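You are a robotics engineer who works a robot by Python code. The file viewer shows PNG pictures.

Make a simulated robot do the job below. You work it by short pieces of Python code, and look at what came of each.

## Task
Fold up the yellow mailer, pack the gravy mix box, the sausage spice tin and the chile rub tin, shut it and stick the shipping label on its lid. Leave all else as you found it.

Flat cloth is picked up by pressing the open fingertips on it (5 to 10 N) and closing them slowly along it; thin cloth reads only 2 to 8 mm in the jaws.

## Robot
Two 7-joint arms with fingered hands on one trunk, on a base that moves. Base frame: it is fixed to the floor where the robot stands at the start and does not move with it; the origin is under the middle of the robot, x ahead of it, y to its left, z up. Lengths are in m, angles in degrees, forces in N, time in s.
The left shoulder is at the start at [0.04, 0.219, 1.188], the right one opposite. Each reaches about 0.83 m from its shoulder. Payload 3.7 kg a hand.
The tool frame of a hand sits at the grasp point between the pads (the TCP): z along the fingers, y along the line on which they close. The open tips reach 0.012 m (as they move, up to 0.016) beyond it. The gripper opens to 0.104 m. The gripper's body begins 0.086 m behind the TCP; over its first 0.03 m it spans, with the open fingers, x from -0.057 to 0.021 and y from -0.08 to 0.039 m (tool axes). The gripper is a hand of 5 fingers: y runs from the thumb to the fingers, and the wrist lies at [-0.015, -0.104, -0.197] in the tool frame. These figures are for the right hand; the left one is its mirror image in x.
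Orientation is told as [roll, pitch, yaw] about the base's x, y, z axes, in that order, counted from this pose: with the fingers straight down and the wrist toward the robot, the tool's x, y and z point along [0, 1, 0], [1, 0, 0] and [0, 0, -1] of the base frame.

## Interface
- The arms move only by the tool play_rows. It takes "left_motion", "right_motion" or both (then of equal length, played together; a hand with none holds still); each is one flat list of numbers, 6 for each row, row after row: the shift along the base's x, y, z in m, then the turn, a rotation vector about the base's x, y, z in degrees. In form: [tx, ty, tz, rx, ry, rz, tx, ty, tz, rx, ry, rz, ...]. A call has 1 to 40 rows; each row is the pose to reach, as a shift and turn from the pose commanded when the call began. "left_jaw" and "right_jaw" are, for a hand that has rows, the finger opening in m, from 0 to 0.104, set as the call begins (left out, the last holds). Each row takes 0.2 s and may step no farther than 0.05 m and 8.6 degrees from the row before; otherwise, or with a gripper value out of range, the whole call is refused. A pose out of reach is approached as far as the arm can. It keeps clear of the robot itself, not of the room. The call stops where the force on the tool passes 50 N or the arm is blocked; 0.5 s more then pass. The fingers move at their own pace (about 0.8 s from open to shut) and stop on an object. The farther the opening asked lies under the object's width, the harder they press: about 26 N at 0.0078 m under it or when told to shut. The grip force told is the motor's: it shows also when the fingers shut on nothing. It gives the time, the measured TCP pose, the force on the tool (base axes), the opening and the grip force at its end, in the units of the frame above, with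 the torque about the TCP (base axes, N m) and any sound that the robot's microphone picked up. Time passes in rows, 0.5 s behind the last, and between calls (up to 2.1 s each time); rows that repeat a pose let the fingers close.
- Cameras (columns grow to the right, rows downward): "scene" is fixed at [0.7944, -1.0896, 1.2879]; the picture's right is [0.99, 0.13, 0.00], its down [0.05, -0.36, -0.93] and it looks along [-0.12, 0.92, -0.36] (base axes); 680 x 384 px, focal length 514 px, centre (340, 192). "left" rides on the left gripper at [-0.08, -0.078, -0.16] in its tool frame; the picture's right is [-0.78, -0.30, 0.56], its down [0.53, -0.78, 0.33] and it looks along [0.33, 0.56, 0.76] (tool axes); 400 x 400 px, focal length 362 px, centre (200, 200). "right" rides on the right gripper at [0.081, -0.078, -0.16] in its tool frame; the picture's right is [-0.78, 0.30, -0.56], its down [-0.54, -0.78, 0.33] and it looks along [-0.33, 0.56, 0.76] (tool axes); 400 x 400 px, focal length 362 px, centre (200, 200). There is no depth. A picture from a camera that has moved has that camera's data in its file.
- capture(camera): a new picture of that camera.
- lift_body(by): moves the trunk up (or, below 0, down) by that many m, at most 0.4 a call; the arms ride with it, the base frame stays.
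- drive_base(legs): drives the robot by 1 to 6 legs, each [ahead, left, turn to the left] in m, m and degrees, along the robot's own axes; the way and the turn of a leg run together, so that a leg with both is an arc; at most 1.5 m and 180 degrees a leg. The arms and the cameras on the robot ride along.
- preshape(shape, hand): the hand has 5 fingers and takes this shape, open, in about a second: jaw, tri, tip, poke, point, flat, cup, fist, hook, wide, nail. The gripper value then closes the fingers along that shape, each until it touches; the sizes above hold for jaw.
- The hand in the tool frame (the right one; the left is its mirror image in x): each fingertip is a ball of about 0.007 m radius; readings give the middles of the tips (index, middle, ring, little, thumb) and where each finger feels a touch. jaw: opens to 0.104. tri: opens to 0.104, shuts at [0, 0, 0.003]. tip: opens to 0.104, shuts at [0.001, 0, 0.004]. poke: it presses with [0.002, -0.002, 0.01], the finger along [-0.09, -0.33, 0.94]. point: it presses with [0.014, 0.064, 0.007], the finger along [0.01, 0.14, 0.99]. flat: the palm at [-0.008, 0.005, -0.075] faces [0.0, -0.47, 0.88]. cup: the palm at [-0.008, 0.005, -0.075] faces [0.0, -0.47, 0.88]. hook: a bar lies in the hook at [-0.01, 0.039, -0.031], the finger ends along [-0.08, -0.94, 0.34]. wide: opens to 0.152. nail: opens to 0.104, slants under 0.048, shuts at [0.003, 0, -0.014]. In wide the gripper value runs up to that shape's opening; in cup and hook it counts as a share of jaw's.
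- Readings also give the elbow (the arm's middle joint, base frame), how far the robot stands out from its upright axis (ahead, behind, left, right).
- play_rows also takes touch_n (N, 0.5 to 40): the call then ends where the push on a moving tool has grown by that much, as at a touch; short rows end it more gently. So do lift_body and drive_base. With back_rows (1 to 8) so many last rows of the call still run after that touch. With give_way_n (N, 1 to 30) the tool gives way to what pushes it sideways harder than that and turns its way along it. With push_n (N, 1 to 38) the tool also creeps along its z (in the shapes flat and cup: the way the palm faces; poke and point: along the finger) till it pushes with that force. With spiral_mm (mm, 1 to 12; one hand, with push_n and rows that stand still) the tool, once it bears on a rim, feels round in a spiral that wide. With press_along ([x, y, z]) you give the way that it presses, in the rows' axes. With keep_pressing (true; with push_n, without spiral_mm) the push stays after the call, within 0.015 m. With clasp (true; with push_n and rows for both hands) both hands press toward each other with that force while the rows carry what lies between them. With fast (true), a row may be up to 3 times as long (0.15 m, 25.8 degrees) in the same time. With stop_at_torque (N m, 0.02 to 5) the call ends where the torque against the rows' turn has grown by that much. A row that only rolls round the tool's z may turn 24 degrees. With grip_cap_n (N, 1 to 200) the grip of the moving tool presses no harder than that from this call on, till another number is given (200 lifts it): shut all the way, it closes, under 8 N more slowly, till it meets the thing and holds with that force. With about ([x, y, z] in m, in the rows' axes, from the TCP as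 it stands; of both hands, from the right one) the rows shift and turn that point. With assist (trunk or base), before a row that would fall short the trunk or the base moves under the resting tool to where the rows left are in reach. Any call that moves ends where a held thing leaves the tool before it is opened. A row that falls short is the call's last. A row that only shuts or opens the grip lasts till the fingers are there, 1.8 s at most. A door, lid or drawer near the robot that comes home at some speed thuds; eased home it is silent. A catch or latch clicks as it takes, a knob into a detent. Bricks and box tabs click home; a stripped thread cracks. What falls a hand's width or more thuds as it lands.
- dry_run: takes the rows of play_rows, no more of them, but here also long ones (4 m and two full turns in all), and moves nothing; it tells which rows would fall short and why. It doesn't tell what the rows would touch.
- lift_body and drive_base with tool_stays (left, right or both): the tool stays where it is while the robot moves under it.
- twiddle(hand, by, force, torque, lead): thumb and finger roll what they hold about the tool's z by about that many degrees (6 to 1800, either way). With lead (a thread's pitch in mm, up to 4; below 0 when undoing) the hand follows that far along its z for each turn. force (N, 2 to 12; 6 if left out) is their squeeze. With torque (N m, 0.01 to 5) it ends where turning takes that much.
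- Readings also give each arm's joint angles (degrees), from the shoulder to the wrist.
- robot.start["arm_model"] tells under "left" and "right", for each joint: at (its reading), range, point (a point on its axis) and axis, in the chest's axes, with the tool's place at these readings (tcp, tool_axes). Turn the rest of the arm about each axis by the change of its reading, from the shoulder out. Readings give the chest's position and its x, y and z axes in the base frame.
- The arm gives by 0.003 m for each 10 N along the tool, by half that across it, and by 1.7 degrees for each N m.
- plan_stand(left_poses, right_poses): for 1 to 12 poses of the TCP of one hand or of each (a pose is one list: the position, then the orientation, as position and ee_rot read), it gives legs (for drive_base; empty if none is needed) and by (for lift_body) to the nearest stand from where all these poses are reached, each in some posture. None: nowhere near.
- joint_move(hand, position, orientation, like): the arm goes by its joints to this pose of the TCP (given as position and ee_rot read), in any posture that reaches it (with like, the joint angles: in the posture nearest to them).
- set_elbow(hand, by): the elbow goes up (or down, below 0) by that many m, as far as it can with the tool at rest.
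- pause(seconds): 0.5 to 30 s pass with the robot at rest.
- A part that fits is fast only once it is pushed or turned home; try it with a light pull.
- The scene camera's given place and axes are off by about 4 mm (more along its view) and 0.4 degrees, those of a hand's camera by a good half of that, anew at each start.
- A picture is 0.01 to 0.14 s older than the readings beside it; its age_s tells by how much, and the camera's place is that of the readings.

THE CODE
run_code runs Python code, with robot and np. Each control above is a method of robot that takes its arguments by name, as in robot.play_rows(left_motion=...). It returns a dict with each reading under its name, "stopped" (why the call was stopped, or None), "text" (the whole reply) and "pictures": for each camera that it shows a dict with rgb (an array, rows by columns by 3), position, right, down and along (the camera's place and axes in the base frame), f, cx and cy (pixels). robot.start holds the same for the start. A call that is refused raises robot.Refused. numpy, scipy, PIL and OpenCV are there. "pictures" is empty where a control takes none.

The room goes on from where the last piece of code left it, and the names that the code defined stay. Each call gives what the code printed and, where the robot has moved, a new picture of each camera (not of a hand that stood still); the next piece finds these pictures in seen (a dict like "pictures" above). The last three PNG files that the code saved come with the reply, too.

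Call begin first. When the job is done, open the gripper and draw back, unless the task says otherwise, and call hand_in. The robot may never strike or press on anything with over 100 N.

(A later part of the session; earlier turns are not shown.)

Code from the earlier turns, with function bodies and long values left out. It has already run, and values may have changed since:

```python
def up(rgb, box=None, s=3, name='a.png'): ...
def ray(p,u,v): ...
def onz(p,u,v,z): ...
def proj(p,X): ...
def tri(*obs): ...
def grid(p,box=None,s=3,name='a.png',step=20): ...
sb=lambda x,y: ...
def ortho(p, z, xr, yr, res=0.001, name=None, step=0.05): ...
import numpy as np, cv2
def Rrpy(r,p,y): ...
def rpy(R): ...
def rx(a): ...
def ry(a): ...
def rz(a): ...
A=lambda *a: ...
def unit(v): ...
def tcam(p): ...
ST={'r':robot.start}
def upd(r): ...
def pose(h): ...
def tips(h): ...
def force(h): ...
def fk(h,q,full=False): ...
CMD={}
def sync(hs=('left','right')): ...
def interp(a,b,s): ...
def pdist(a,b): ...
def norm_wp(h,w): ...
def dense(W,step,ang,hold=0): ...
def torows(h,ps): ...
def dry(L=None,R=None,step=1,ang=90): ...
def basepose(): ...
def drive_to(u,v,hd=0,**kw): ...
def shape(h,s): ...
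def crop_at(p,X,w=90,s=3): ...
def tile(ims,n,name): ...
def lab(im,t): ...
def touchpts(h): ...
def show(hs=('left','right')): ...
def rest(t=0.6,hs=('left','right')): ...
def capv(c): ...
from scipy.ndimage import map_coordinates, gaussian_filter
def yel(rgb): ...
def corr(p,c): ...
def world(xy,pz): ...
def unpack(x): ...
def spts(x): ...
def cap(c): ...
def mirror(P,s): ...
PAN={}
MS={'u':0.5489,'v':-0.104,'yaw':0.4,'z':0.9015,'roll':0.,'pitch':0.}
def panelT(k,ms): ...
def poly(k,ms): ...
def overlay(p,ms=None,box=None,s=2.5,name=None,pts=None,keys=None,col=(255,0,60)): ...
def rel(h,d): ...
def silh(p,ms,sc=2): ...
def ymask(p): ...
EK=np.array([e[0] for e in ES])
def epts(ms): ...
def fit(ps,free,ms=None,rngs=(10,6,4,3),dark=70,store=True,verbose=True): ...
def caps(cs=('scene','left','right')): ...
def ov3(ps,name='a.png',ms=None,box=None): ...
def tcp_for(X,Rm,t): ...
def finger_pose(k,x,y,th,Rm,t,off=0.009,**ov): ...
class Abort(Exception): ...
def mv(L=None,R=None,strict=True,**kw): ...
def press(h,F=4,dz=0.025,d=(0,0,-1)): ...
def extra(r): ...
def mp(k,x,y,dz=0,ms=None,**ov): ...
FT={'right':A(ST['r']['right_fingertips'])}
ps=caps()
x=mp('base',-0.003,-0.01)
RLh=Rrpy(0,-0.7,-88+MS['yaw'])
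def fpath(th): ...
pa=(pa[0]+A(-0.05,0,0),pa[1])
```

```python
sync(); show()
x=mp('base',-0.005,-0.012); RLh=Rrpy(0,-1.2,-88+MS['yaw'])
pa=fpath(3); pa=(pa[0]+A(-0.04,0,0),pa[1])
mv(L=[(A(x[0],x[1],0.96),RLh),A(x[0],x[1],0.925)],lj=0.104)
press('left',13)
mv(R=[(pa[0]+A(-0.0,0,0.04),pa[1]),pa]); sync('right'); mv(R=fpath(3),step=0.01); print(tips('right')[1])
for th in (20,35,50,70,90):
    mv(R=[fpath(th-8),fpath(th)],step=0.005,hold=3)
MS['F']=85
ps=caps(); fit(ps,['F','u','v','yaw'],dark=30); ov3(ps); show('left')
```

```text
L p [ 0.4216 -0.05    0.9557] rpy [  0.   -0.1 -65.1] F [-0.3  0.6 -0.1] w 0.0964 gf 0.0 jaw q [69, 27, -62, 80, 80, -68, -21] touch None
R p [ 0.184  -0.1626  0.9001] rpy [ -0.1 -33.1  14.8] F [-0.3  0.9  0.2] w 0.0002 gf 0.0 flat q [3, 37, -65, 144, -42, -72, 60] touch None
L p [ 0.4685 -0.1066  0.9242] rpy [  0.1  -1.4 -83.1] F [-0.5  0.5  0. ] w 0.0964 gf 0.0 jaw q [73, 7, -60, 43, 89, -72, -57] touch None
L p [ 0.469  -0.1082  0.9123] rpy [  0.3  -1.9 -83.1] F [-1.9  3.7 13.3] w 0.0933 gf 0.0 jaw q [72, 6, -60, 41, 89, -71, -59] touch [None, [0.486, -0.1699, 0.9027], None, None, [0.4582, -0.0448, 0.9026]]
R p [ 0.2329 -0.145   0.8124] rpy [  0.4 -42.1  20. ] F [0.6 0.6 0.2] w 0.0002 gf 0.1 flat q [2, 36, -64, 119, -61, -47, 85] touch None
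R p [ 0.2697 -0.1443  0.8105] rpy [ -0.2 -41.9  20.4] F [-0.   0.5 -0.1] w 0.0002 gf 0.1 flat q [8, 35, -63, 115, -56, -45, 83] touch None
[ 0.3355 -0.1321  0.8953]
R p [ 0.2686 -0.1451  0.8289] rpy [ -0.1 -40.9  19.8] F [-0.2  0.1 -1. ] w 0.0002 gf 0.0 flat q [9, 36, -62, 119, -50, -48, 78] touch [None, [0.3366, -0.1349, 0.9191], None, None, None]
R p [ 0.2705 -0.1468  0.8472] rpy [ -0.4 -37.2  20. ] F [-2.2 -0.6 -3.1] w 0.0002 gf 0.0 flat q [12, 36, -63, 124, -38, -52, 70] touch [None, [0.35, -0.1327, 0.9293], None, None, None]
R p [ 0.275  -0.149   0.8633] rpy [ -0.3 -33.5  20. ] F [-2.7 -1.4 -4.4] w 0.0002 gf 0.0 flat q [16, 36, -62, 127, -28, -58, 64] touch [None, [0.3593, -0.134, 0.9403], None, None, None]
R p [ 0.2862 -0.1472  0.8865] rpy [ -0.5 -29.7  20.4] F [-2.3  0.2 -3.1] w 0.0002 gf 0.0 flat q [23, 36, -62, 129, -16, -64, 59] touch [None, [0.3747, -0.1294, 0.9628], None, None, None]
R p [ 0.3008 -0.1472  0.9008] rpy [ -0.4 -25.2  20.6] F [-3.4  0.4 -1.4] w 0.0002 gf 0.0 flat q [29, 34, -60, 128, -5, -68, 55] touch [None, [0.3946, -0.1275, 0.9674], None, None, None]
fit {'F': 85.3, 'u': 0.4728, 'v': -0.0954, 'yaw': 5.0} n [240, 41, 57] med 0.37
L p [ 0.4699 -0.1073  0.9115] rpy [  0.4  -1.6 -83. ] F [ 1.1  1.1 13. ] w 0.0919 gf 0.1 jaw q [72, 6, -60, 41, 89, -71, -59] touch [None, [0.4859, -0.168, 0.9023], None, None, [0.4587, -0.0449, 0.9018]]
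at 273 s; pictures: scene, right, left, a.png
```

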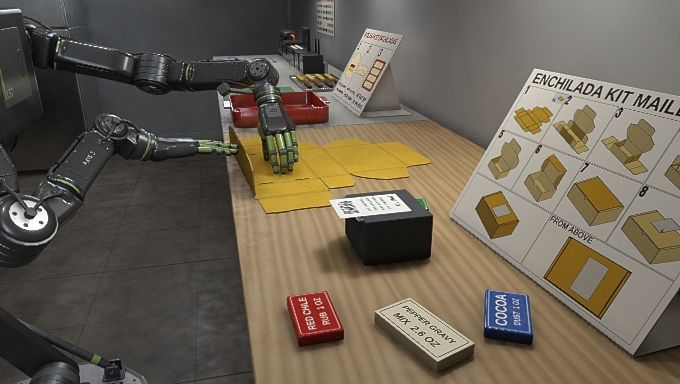

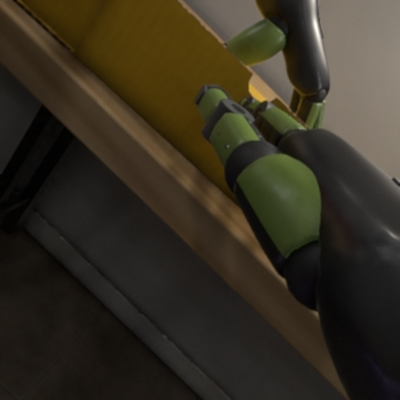

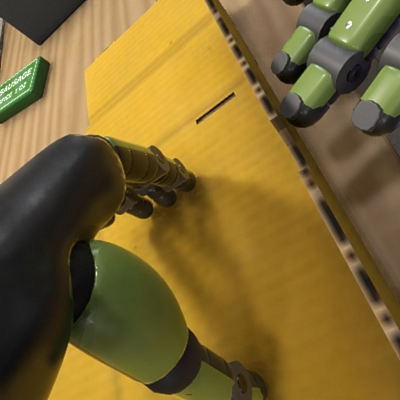

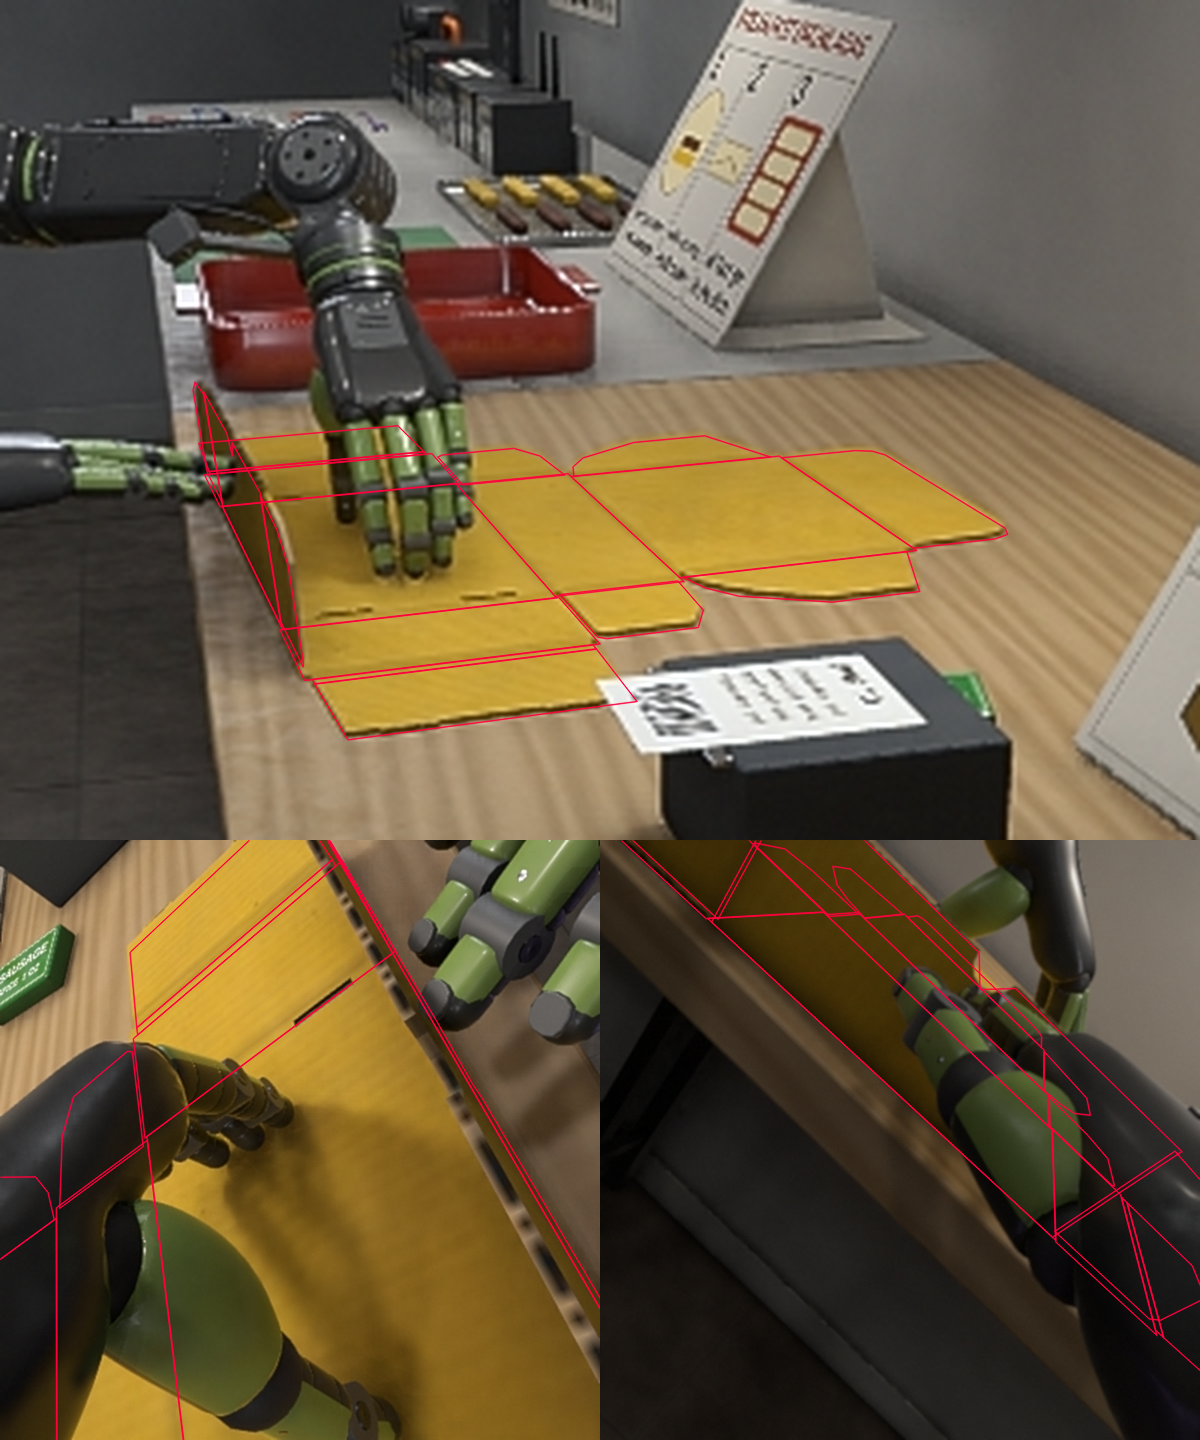

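```python
mv(R=[fpath(97),fpath(104)],step=0.005,hold=3)
MS['F']=100; ps=caps(); fit(ps,['F'],dark=30); a1=overlay(ps[0],box=(200,110,330,220),s=5)
for th in (95,85,75,65,55):
    mv(R=[fpath(th)],step=0.005,hold=3)
MS['F']=75; ps=caps(); fit(ps,['F'],dark=30,rngs=(14,10,6,4,3)); a2=overlay(ps[0],box=(200,110,330,220),s=5)
tile([a1,a2,overlay(ps[1],s=1.5),overlay(ps[2],s=1.5)],2,'a.png')
```

```text
R p [ 0.31   -0.1467  0.9093] rpy [ -0.3 -19.5  20.5] F [-3.1 -0.4  0.3] w 0.0002 gf 0.0 flat q [35, 33, -58, 127, 6, -74, 51] touch [None, [0.4099, -0.126, 0.9652], None, None, None]
fit {'F': 99.9} n [244, 44, 61] med 0.34
R p [ 0.3038 -0.1469  0.9034] rpy [ -0.3 -22.9  20.2] F [-1.7  0.1  1. ] w 0.0002 gf 0.0 flat q [31, 34, -60, 128, -1, -71, 53] touch [None, [0.4006, -0.1263, 0.9627], None, None, None]
R p [ 0.2976 -0.1483  0.8962] rpy [ -0.5 -26.1  20.2] F [-1.4 -0.5 -0.3] w 0.0002 gf 0.1 flat q [28, 35, -61, 129, -7, -68, 56] touch [None, [0.3905, -0.1306, 0.9605], None, None, None]
R p [ 0.29   -0.1466  0.8903] rpy [ -0.1 -28.2  20.2] F [-0.6 -0.4 -0.2] w 0.0002 gf 0.0 flat q [25, 36, -62, 129, -12, -65, 58] touch [None, [0.3816, -0.1291, 0.9656], None, None, None]
R p [ 0.2817 -0.1463  0.8822] rpy [ -0.3 -30.7  20.3] F [0.2 0.1 0.1] w 0.0002 gf 0.0 flat q [22, 36, -62, 129, -19, -62, 60] touch None
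R p [ 0.2783 -0.1471  0.8726] rpy [ -0.3 -32.9  20.2] F [ 0.1 -0.1 -0.1] w 0.0002 gf 0.0 flat q [19, 36, -63, 128, -25, -59, 63] touch None
fit {'F': 72.7} n [282, 14, 0] med 0.4
at 285 s; pictures: scene, right, a.png
```

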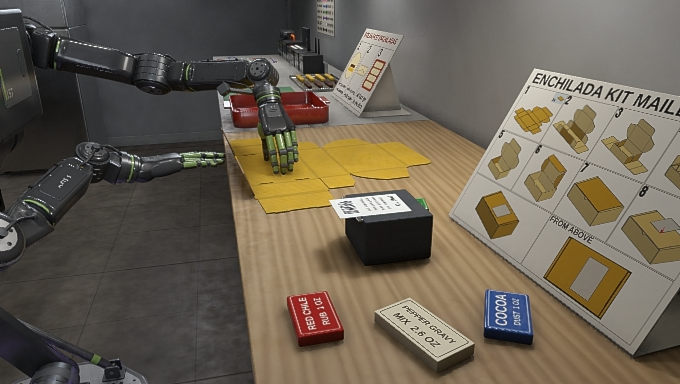

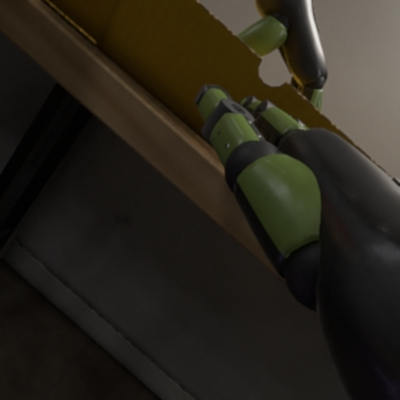

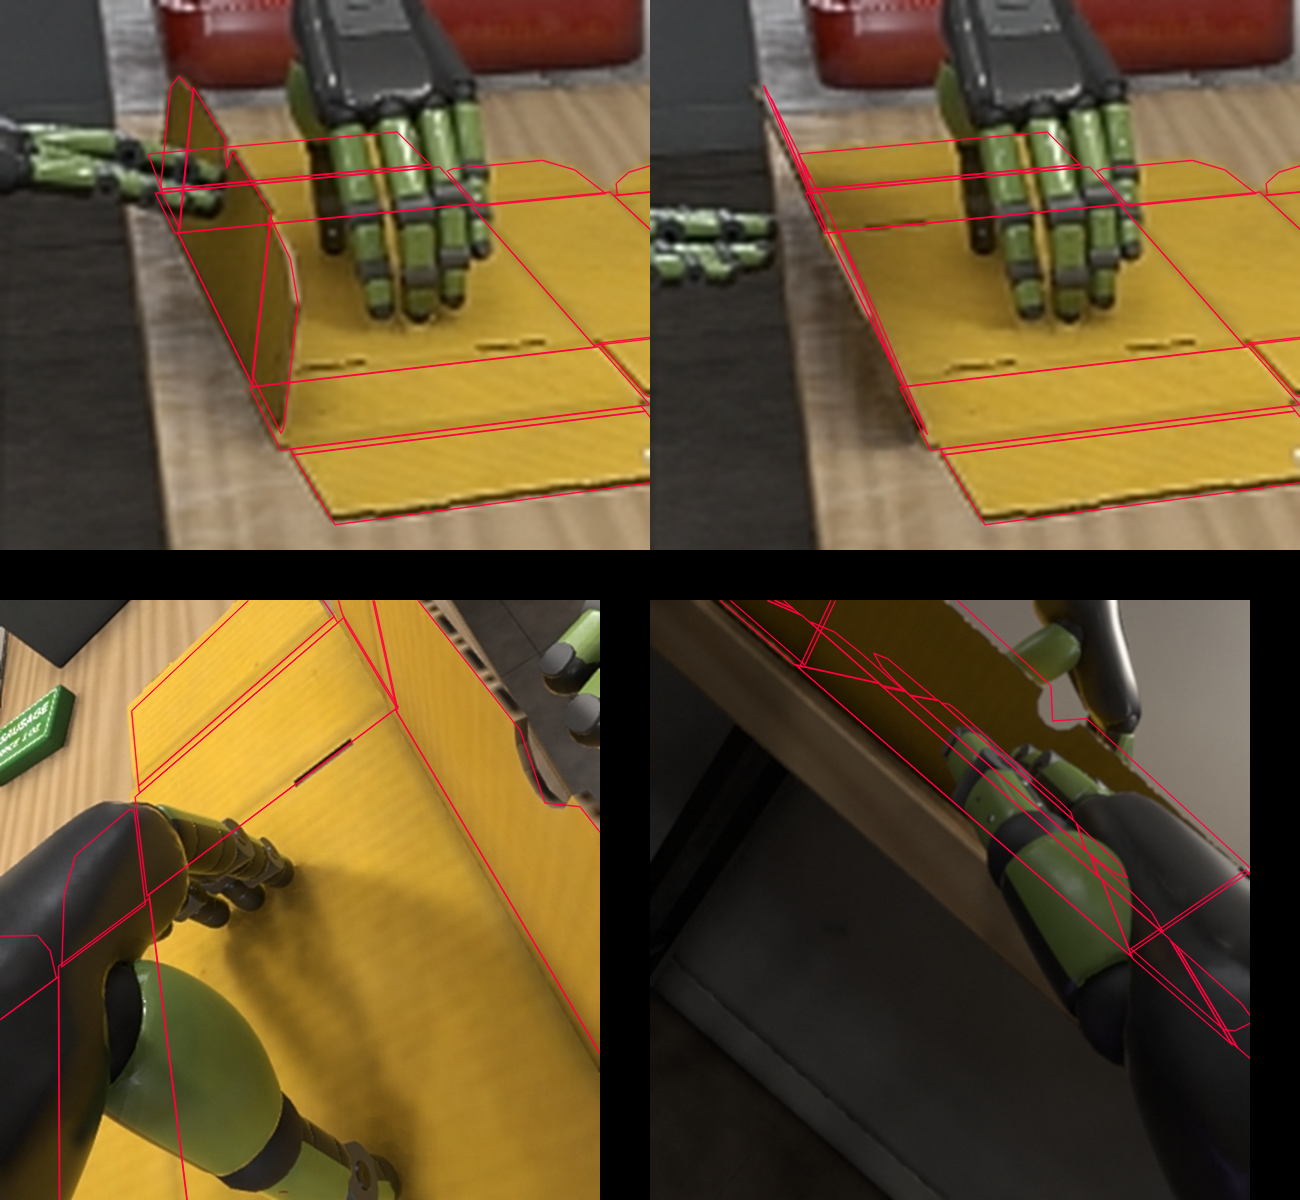

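```python
mv(R=[fpath(t) for t in(65,75,85,95,105,113,121)],step=0.006,hold=5)
MS['F']=117; ps=caps(); fit(ps,['F'],dark=30); a1=overlay(ps[0],box=(200,110,330,220),s=5); show('left')
mv(R=[fpath(t) for t in (113,105,95,85,75)],step=0.006,hold=3)
MS['F']=88; ps=caps(); fit(ps,['F','u','v','yaw'],dark=30); a2=overlay(ps[0],box=(200,110,330,220),s=5)
upd(robot.pause(seconds=10)); ps=caps(); fit(ps,['F'],dark=30)
tile([a1,a2,overlay(ps[1],s=1.5),overlay(ps[2],s=1.5)],2,'a.png')
```

```text
R p [ 0.3208 -0.1475  0.9172] rpy [ -0.5 -12.   20.4] F [-3.4 -0.5  0.2] w 0.0002 gf 0.1 flat q [42, 30, -57, 123, 18, -81, 48] touch [None, [0.4268, -0.1242, 0.9597], None, None, None]
fit {'F': 115.6} n [241, 28, 54] med 0.39
L p [ 0.4692 -0.1079  0.9121] rpy [  0.4  -1.7 -83.1] F [ 0.4  1.6 13.2] w 0.0915 gf 0.1 jaw q [72, 6, -60, 41, 89, -71, -59] touch [None, [0.485, -0.1683, 0.9029], None, None, [0.4574, -0.0452, 0.9028]]
R p [ 0.2889 -0.1465  0.8888] rpy [ -0.5 -28.4  20.3] F [0.2 0.  0.1] w 0.0002 gf 0.2 flat q [25, 35, -62, 129, -13, -65, 58] touch None
fit {'F': 75.5, 'u': 0.4717, 'v': -0.0988, 'yaw': 5.3} n [251, 24, 45] med 0.45
fit {'F': 75.7} n [250, 20, 44] med 0.45
at 306 s; pictures: scene, right, a.png
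```

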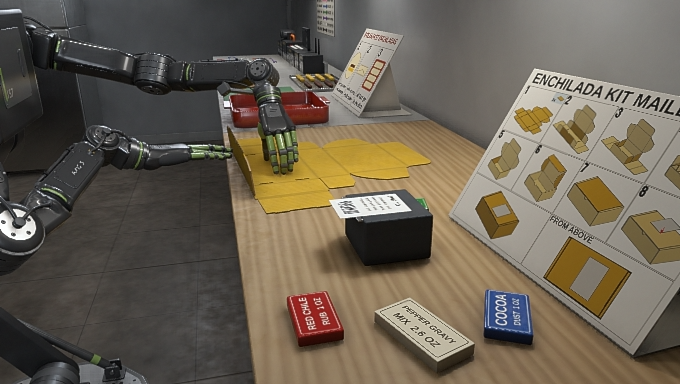

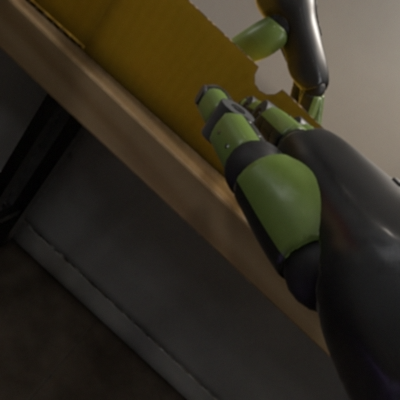

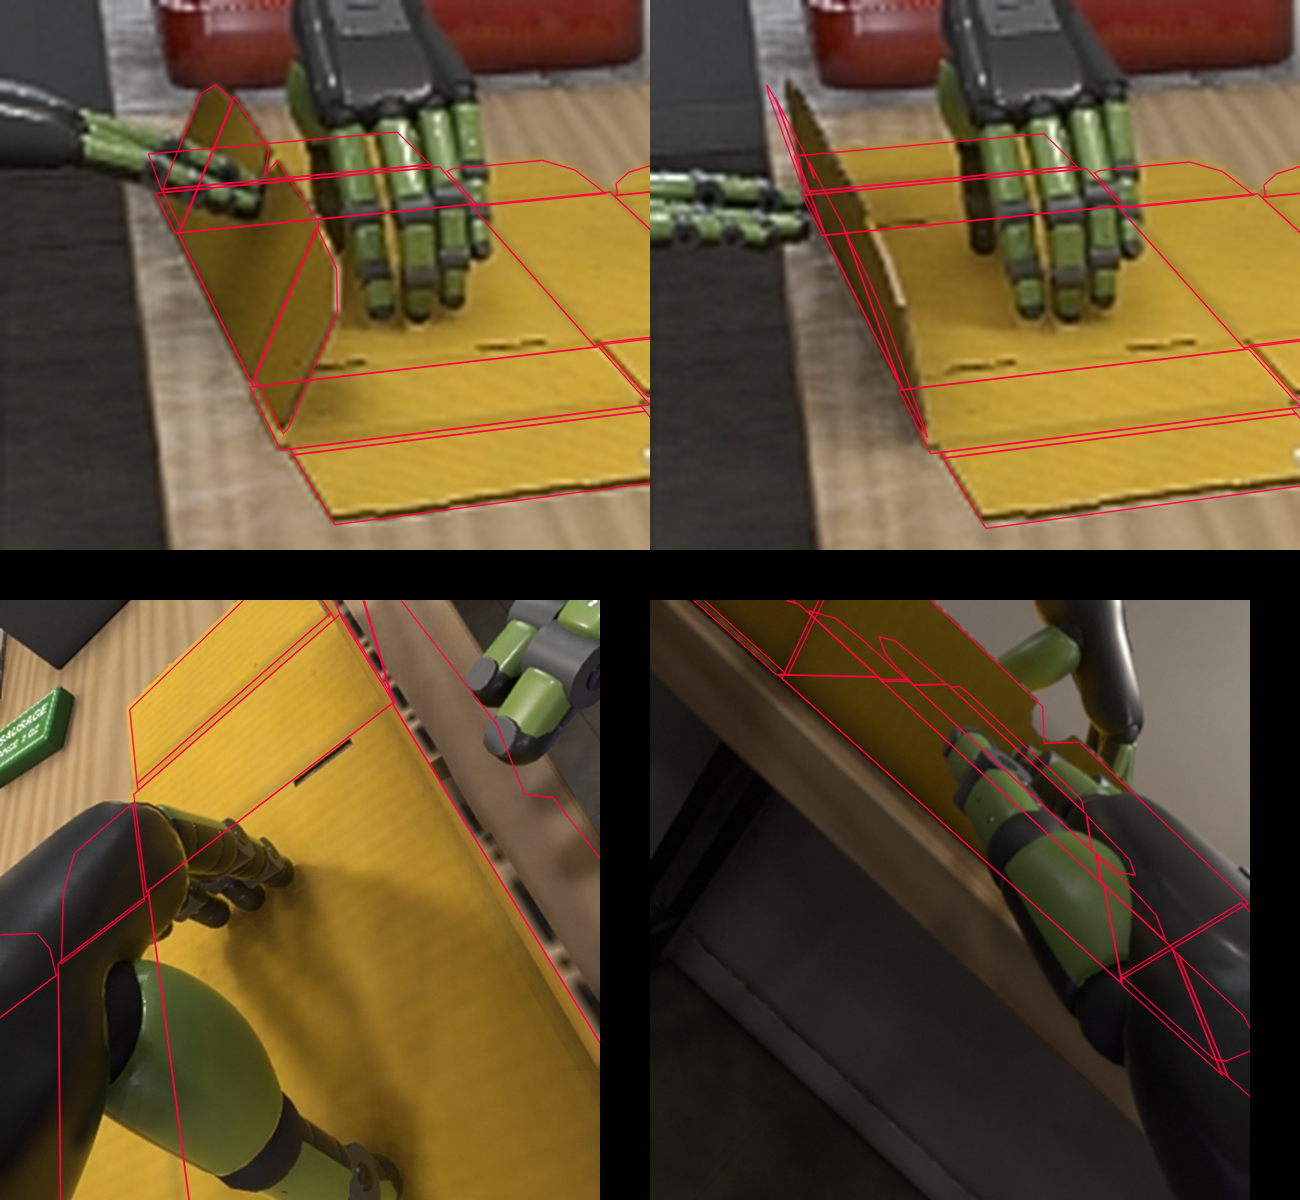

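```python
from matplotlib.path import Path as MPath
def visible(p,ms,W):
    o=p['position']; vis=np.ones(len(W),bool)
    for k in PAN:
        Rk,t=panelT(k,ms); ol=(o-t)@Rk; Wl=(W-t)@Rk
        s=ol[2]/(ol[2]-Wl[:,2]+1e-12); X=ol+(Wl-ol)*s[:,None]
        L=np.linalg.norm(Wl-ol,axis=1)
        hit=(s>0)&((1-s)*L>0.006)&(EK!=k)
        if hit.any(): vis[np.where(hit)[0][MPath(A(PAN[k][3])).contains_points(X[hit,:2])]]=False
    return vis
def grads(p):
    if '_g' not in p:
        f=np.log(np.asarray(p['rgb']).astype(float)+25); sg=0.8 if p['cam']=='scene' else 1.6
        p['_g']=[(gaussian_filter(f[...,c],sg,order=(0,1))*sg,gaussian_filter(f[...,c],sg,order=(1,0))*sg) for c in range(3)]
    return p['_g']
def score(ps,ms,keys=None):
    W,D=epts(ms); tot=0
    sel=np.ones(len(W),bool) if keys is None else np.isin(EK,keys)
    for p in ps:
        h,w=np.asarray(p['rgb']).shape[:2]
        a=proj(p,W); t=proj(p,W+D*0.001)-a; n=np.c_[-t[:,1],t[:,0]]; n/=np.linalg.norm(n,axis=1)[:,None]+1e-9
        ok=sel&((W-p['position'])@p['along']>0.04)&(a[:,0]>2)&(a[:,0]<w-2)&(a[:,1]>2)&(a[:,1]<h-2)&visible(p,ms,W)
        c=[a[ok,1]-0.5,a[ok,0]-0.5]; g=0
        for gx,gy in grads(p): g=g+(map_coordinates(gx,c,order=1)*n[ok,0]+map_coordinates(gy,c,order=1)*n[ok,1])**2
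        tot+=np.minimum(np.sqrt(g),0.12).sum()*(1 if p['cam']=='scene' else 1.5)
    return tot
def desc(k): return [k]+[d for c in PAN if PAN[c][0]==k for d in desc(c)]
def scan(ps,k,lo,hi,st=1,store=True,keys=None):
    xs=np.arange(lo,hi+1e-6,st); sc=np.array([score(ps,{**MS,k:float(x)},keys or (desc(k) if k in PAN else None)) for x in xs])
    pk=[i for i in range(len(xs)) if sc[i]>=sc[max(i-1,0)] and sc[i]>=sc[min(i+1,len(xs)-1)]]; pk.sort(key=lambda i:-sc[i])
    print('scan',k,[(round(float(xs[i]),4),round(float(sc[i]),1)) for i in pk[:4]],'med',round(float(np.median(sc)),1))
    if store: MS[k]=float(xs[pk[0]])
MS.update(u=0.4728,v=-0.0954,yaw=5.0)
scan(ps,'F',65,100); ov3(ps,box=(200,90,500,240))
```

```text
Traceback (most recent call last):
  File "code36", line 2, in <module>
    from matplotlib.path import Path as MPath
ModuleNotFoundError: No module named 'matplotlib'
at 306 s; pictures: none, as the robot has not moved
```

```python
def inpoly(P,X):
    ins=np.zeros(len(X),bool)
    for a,b in zip(P,np.roll(P,-1,0)):
        if a[1]!=b[1]: ins^=((a[1]>X[:,1])!=(b[1]>X[:,1]))&(X[:,0]<(b[0]-a[0])*(X[:,1]-a[1])/(b[1]-a[1])+a[0])
    return ins
def visible(p,ms,W):
    o=p['position']; vis=np.ones(len(W),bool)
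    for k in PAN:
        Rk,t=panelT(k,ms); ol=(o-t)@Rk; Wl=(W-t)@Rk
        s=ol[2]/(ol[2]-Wl[:,2]+1e-12); X=ol+(Wl-ol)*s[:,None]
        L=np.linalg.norm(Wl-ol,axis=1)
        hit=(s>0)&((1-s)*L>0.006)&(EK!=k)
        if hit.any(): vis[np.where(hit)[0][inpoly(A(PAN[k][3]),X[hit,:2])]]=False
    return vis
def grads(p):
    if '_g' not in p:
        f=np.log(np.asarray(p['rgb']).astype(float)+25); sg=0.8 if p['cam']=='scene' else 1.6
        p['_g']=[(gaussian_filter(f[...,c],sg,order=(0,1))*sg,gaussian_filter(f[...,c],sg,order=(1,0))*sg) for c in range(3)]
    return p['_g']
def score(ps,ms,keys=None):
    W,D=epts(ms); tot=0
    sel=np.ones(len(W),bool) if keys is None else np.isin(EK,keys)
    for p in ps:
        h,w=np.asarray(p['rgb']).shape[:2]
        a=proj(p,W); t=proj(p,W+D*0.001)-a; n=np.c_[-t[:,1],t[:,0]]; n/=np.linalg.norm(n,axis=1)[:,None]+1e-9
        ok=sel&((W-p['position'])@p['along']>0.04)&(a[:,0]>2)&(a[:,0]<w-2)&(a[:,1]>2)&(a[:,1]<h-2)&visible(p,ms,W)
        c=[a[ok,1]-0.5,a[ok,0]-0.5]; g=0
        for gx,gy in grads(p): g=g+(map_coordinates(gx,c,order=1)*n[ok,0]+map_coordinates(gy,c,order=1)*n[ok,1])**2
        tot+=np.minimum(np.sqrt(g),0.12).sum()*(1 if p['cam']=='scene' else 1.5)
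    return tot
def desc(k): return [k]+[d for c in PAN if PAN[c][0]==k for d in desc(c)]
def scan(ps,k,lo,hi,st=1,store=True,keys=None):
    xs=np.arange(lo,hi+1e-6,st); sc=np.array([score(ps,{**MS,k:float(x)},keys or (desc(k) if k in PAN else None)) for x in xs])
    pk=[i for i in range(len(xs)) if sc[i]>=sc[max(i-1,0)] and sc[i]>=sc[min(i+1,len(xs)-1)]]; pk.sort(key=lambda i:-sc[i])
    print('scan',k,[(round(float(xs[i]),4),round(float(sc[i]),1)) for i in pk[:4]],'med',round(float(np.median(sc)),1))
    if store: MS[k]=float(xs[pk[0]])
MS.update(u=0.4728,v=-0.0954,yaw=5.0)
scan(ps,'F',65,100); ov3(ps,box=(200,90,500,240))
```

```text
scan F [(85.0, 31.6), (69.0, 28.4), (74.0, 27.1), (93.0, 22.8)] med 26.5
at 306 s; pictures: a.png
```

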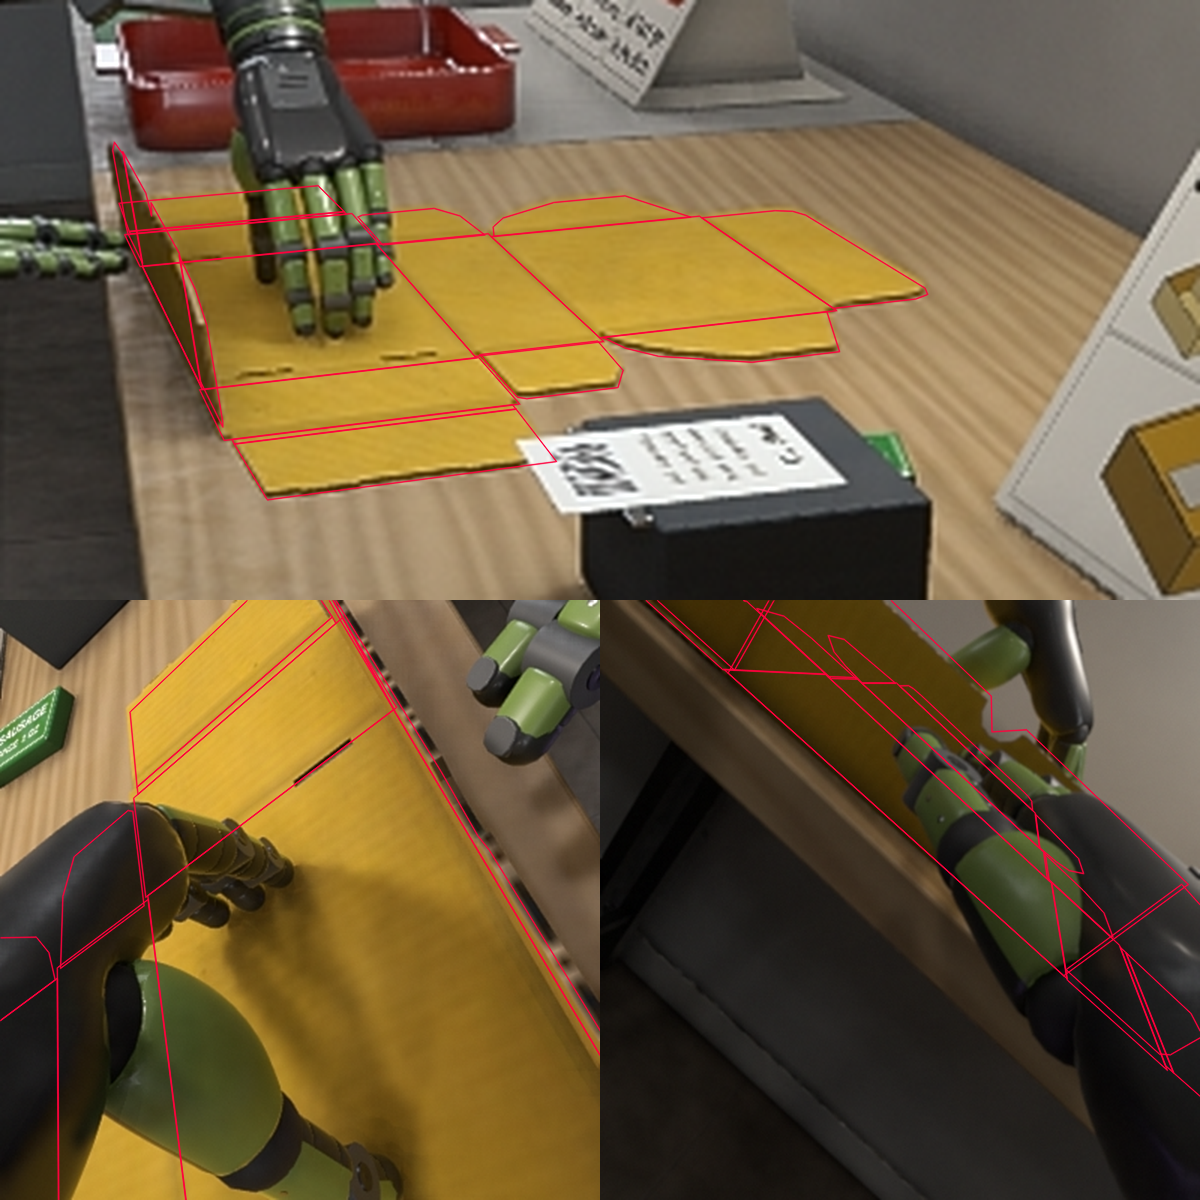

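```python
mv(R=[fpath(t) for t in(85,95,105,113,120,127)],step=0.006,hold=5)
ps=caps(); scan(ps,'F',110,130); show('left')
mv(R=[fpath(t) for t in (120,113,105,95,85,72)],step=0.006,hold=3)
ps=caps(); scan(ps,'F',80,100); ov3(ps,box=(200,90,500,240))
```

```text
R p [ 0.3265 -0.1481  0.9179] rpy [ -0.3 -10.3  20.3] F [-3.4 -0.5  0.7] w 0.0002 gf 0.0 flat q [43, 29, -56, 121, 20, -82, 47] touch [None, [0.4329, -0.1248, 0.9569], None, None, None]
scan F [(124.0, 32.2), (126.0, 31.5)] med 28.9
L p [ 0.4694 -0.1083  0.9121] rpy [  0.5  -1.6 -83.2] F [ 1.6  1.4 13. ] w 0.0912 gf 0.1 jaw q [72, 6, -60, 41, 89, -71, -59] touch [None, [0.4847, -0.1695, 0.903], None, None, [0.4581, -0.0459, 0.9021]]
R p [ 0.2891 -0.1475  0.8876] rpy [ -0.4 -29.1  20.2] F [0.1 0.2 0. ] w 0.0002 gf 0.1 flat q [25, 36, -62, 129, -15, -65, 59] touch None
scan F [(92.0, 33.1), (86.0, 31.5), (99.0, 27.2)] med 28.0
at 315 s; pictures: scene, a.png
```

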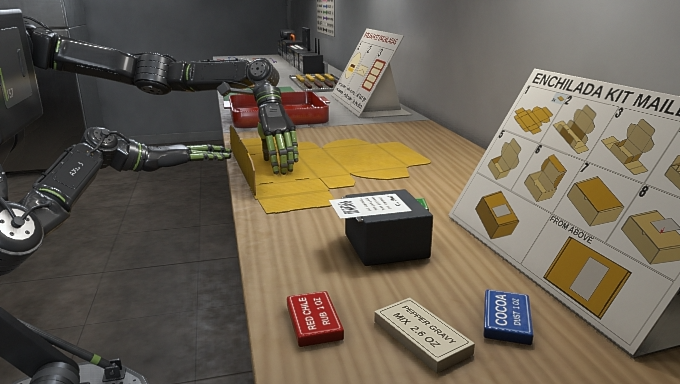

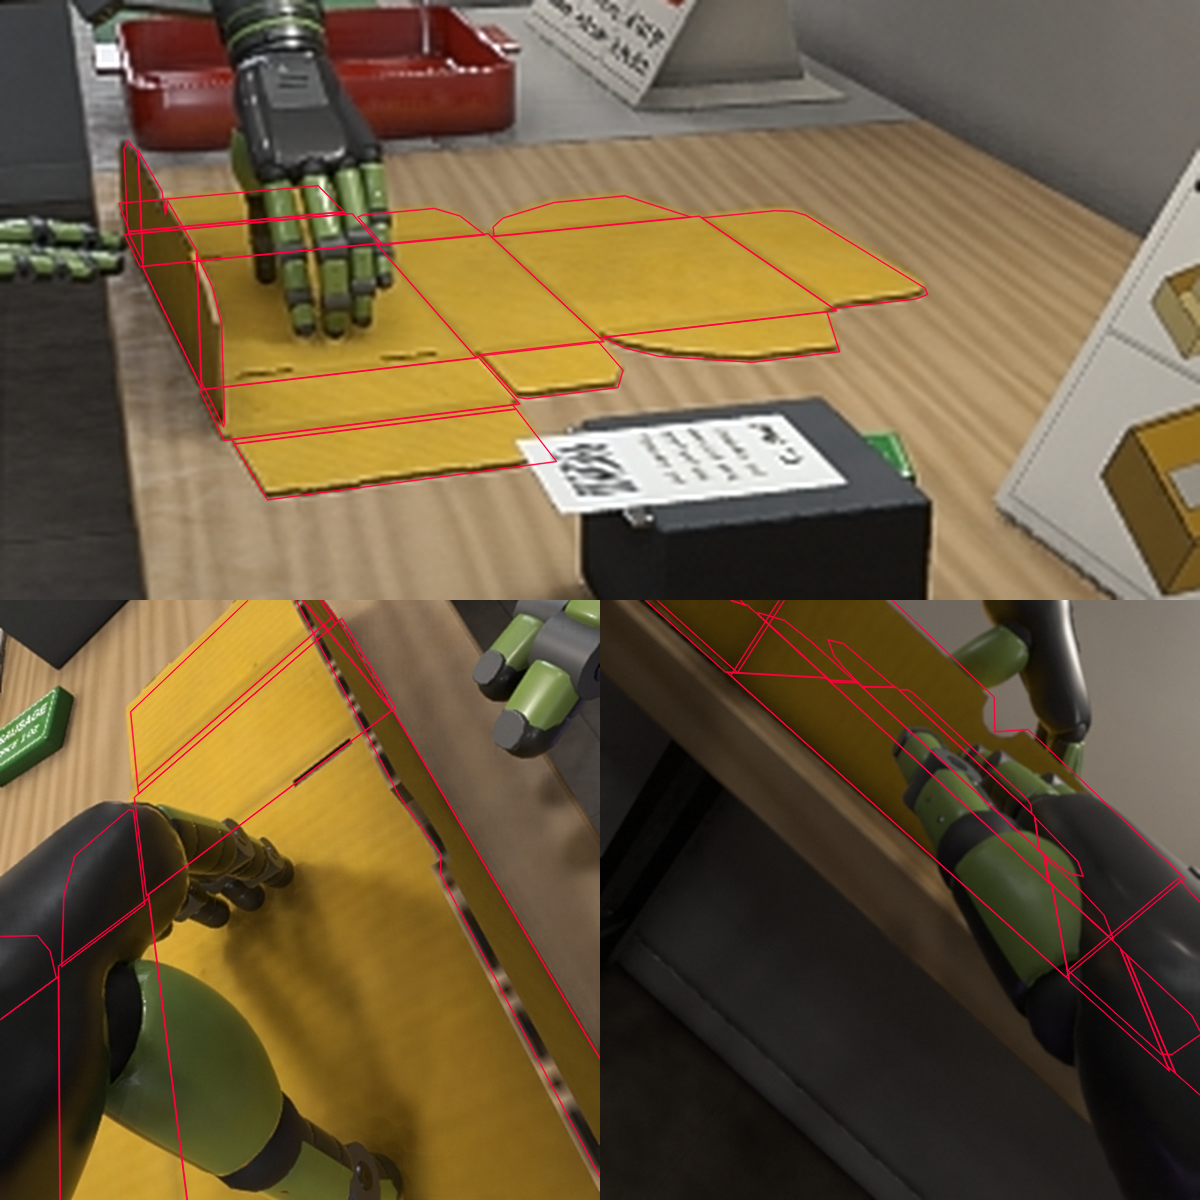

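```python
MS['F']=91
sync(); mv(L=[rel('left',(0,0,0.02)),(rel('left',(-0.03,0.04,0.13)),Rrpy(0,0,-70))],R=[rel('right',(-0.02,0,0.0)),(A(0.27,-0.22,0.97),Rrpy(0,-15,10)),(A(0.30,-0.22,1.05),Rrpy(0,-10,10))])
shape('right','tri'); sync()
drive_to(-0.02,-0.105)
mv(R=CMD['right'],rj=0.04,hold=2)
ps=caps(); fit(ps,['u','v','yaw'],dark=60,rngs=(5,4,3)); scan(ps,'F',80,100); ov3(ps); print(ST['r']['right_fingertips'])
```

```text
L p [ 0.4383 -0.0685  1.0334] rpy [ -0.4   0.2 -69.9] F [-0.5  0.5 -0.6] w 0.1013 gf 0.1 jaw q [78, 21, -60, 70, 86, -77, -26] touch None
R p [ 0.2966 -0.2182  1.0499] rpy [ 0.1 -9.6 10. ] F [ 0.2 -0.1  0.5] w 0.0002 gf 0.1 flat q [56, 33, -42, 135, 38, -107, 54] touch None
right tri []
base (array([-0.0186, -0.1066,  0.    ]), 0.0) None []
R p [ 0.4175 -0.2166  1.0507] rpy [ 0.1 -9.9  9.9] F [ 0.  -0.1 -0. ] w 0.039 gf 0.1 tri q [55, 33, -42, 135, 37, -107, 54] touch None
fit {'u': 0.4726, 'v': -0.0977, 'yaw': 5.3} n [283, 36, 64] med 0.4
scan F [(92.0, 22.0), (80.0, 15.4)] med 15.9
[[0.0081, 0.0258, 0.0027], [-0.0089, 0.0271, 0.0042], [-0.0254, -0.0075, -0.0552], [-0.0362, -0.0076, -0.0626], [0.0001, -0.0275, 0.0025]]
at 324 s; pictures: scene, right, left, a.png
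```

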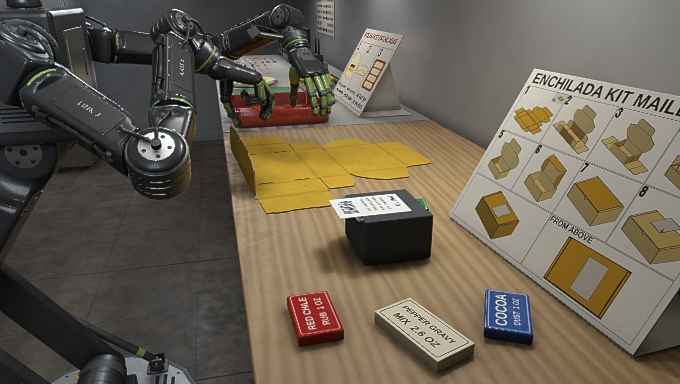

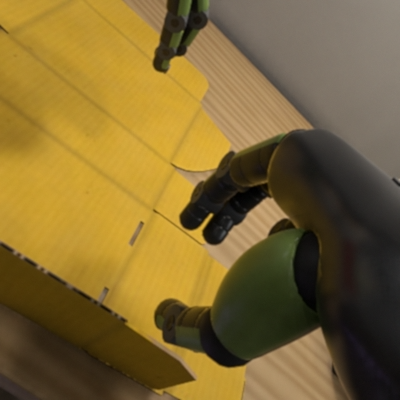

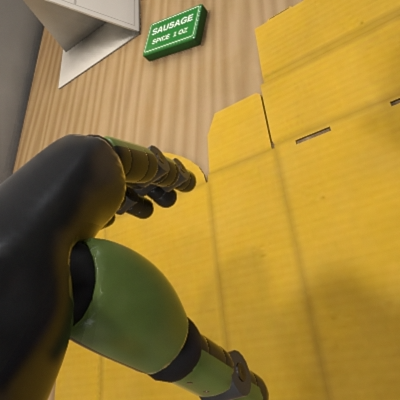

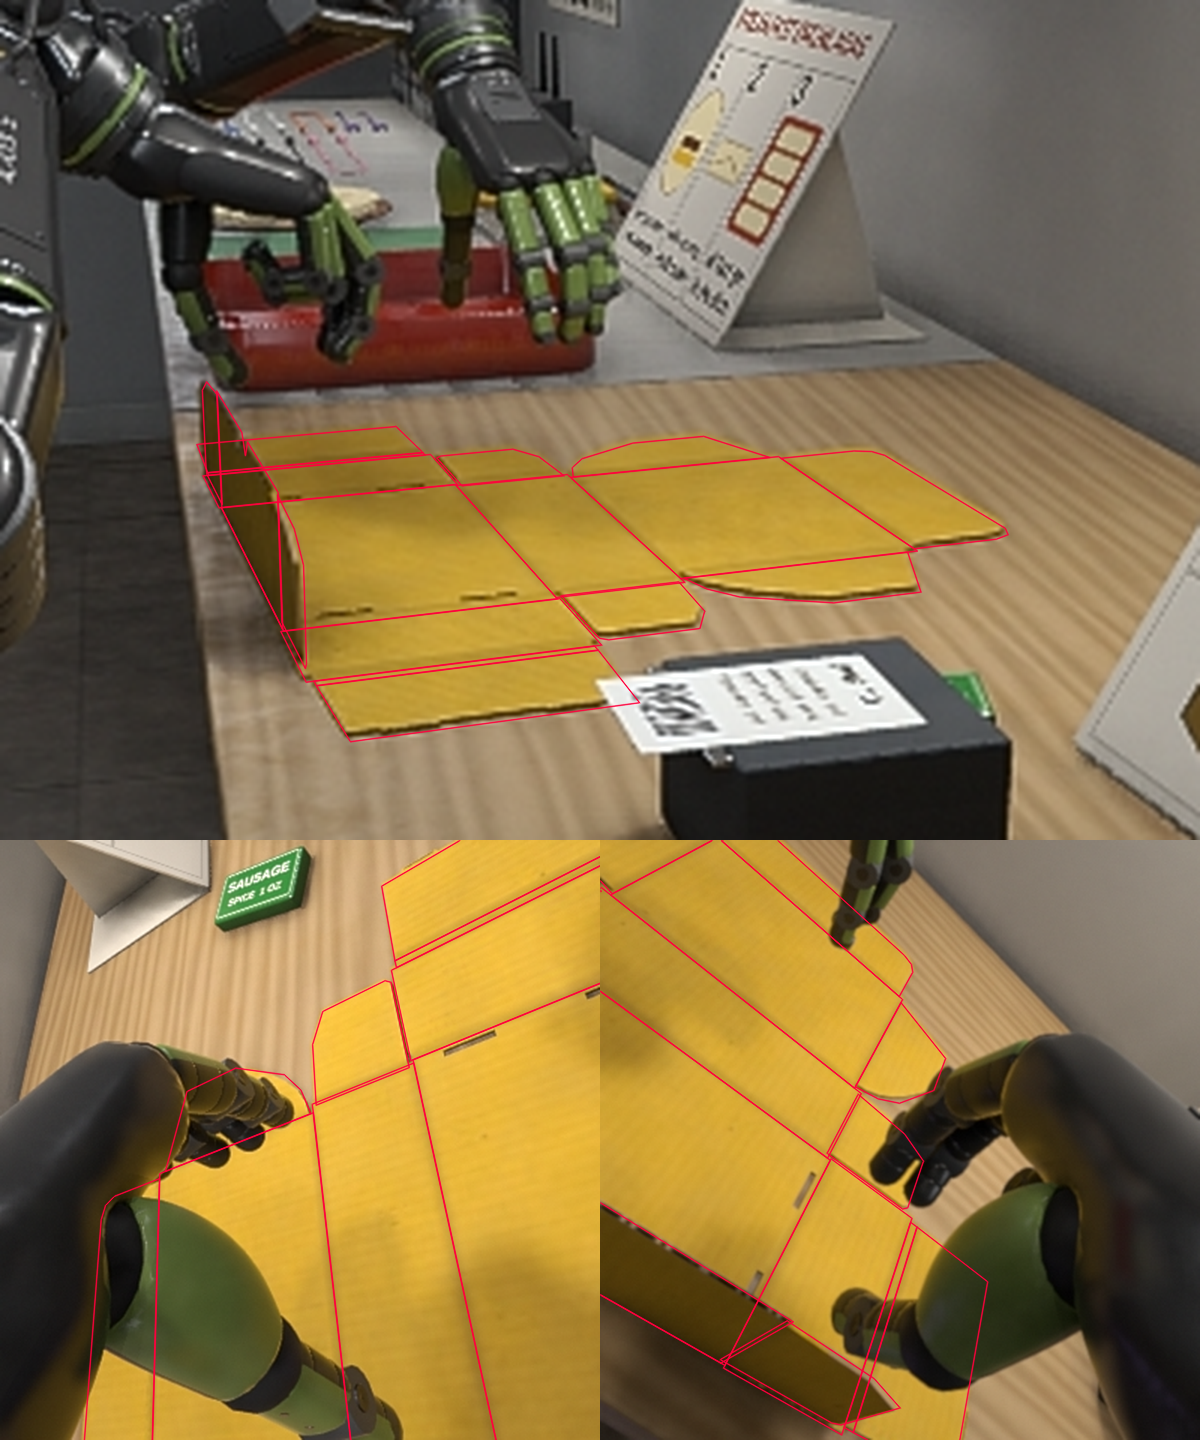

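```python
MS.update(v=-0.096,yaw=5.1,F=91.5)
def Rb(Rm): return rz(MS['yaw'])@Rm
x=mp('B',0.103,0.0); RLh=Rb(ry(7)@Rrpy(0,-1.2,-87))
g=mp('F',-0.143,-0.075); RG=Rb(Rrpy(0,-10,0))
mv(L=[(A(x[0],x[1],0.98),RLh),A(x[0],x[1],0.925)],R=[(g+A(0,0,0.06),RG),g+A(0,0,0.04)],lj=0.104)
mv(R=g,step=0.01)
press('left',11)
mv(R=CMD['right'],rj=0.0,hold=5,grip_cap_n=12)
ps=caps(); ov3(ps)
```

```text
L p [ 0.5745 -0.0864  0.9259] rpy [ -7.1  -1.  -82. ] F [ 0.   0.9 -0.1] w 0.1013 gf 0.1 jaw q [73, 8, -59, 42, 92, -78, -55] touch None
R p [ 0.4007 -0.1778  1.0068] rpy [  0.1 -10.2   5.2] F [ 0.2 -0.2 -0.1] w 0.0393 gf 0.1 tri q [60, 31, -62, 136, 29, -108, 71] touch None
R p [ 0.4007 -0.1788  0.9661] rpy [  0.1 -10.1   5.3] F [ 0.5 -0.9 -0.1] w 0.0393 gf 0.1 tri q [56, 33, -66, 135, 23, -102, 72] touch None
L p [ 0.5754 -0.0859  0.9139] rpy [ -6.6  -2.3 -81.7] F [-0.4  2.2 10.8] w 0.0949 gf 0.0 jaw q [71, 8, -58, 41, 92, -76, -57] touch [None, [0.5981, -0.1444, 0.902], None, None, [0.5668, -0.0269, 0.9035]]
R p [ 0.4002 -0.1778  0.9677] rpy [ -0.  -10.1   5.3] F [-0.2  0.  -0. ] w 0.0 gf 11.8 tri q [56, 33, -66, 135, 23, -102, 72] touch [[0.4008, -0.1693, 0.9646], [0.401, -0.1852, 0.9641], None, None, [0.398, -0.178, 0.9639]]
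at 336 s; pictures: scene, right, left, a.png
```

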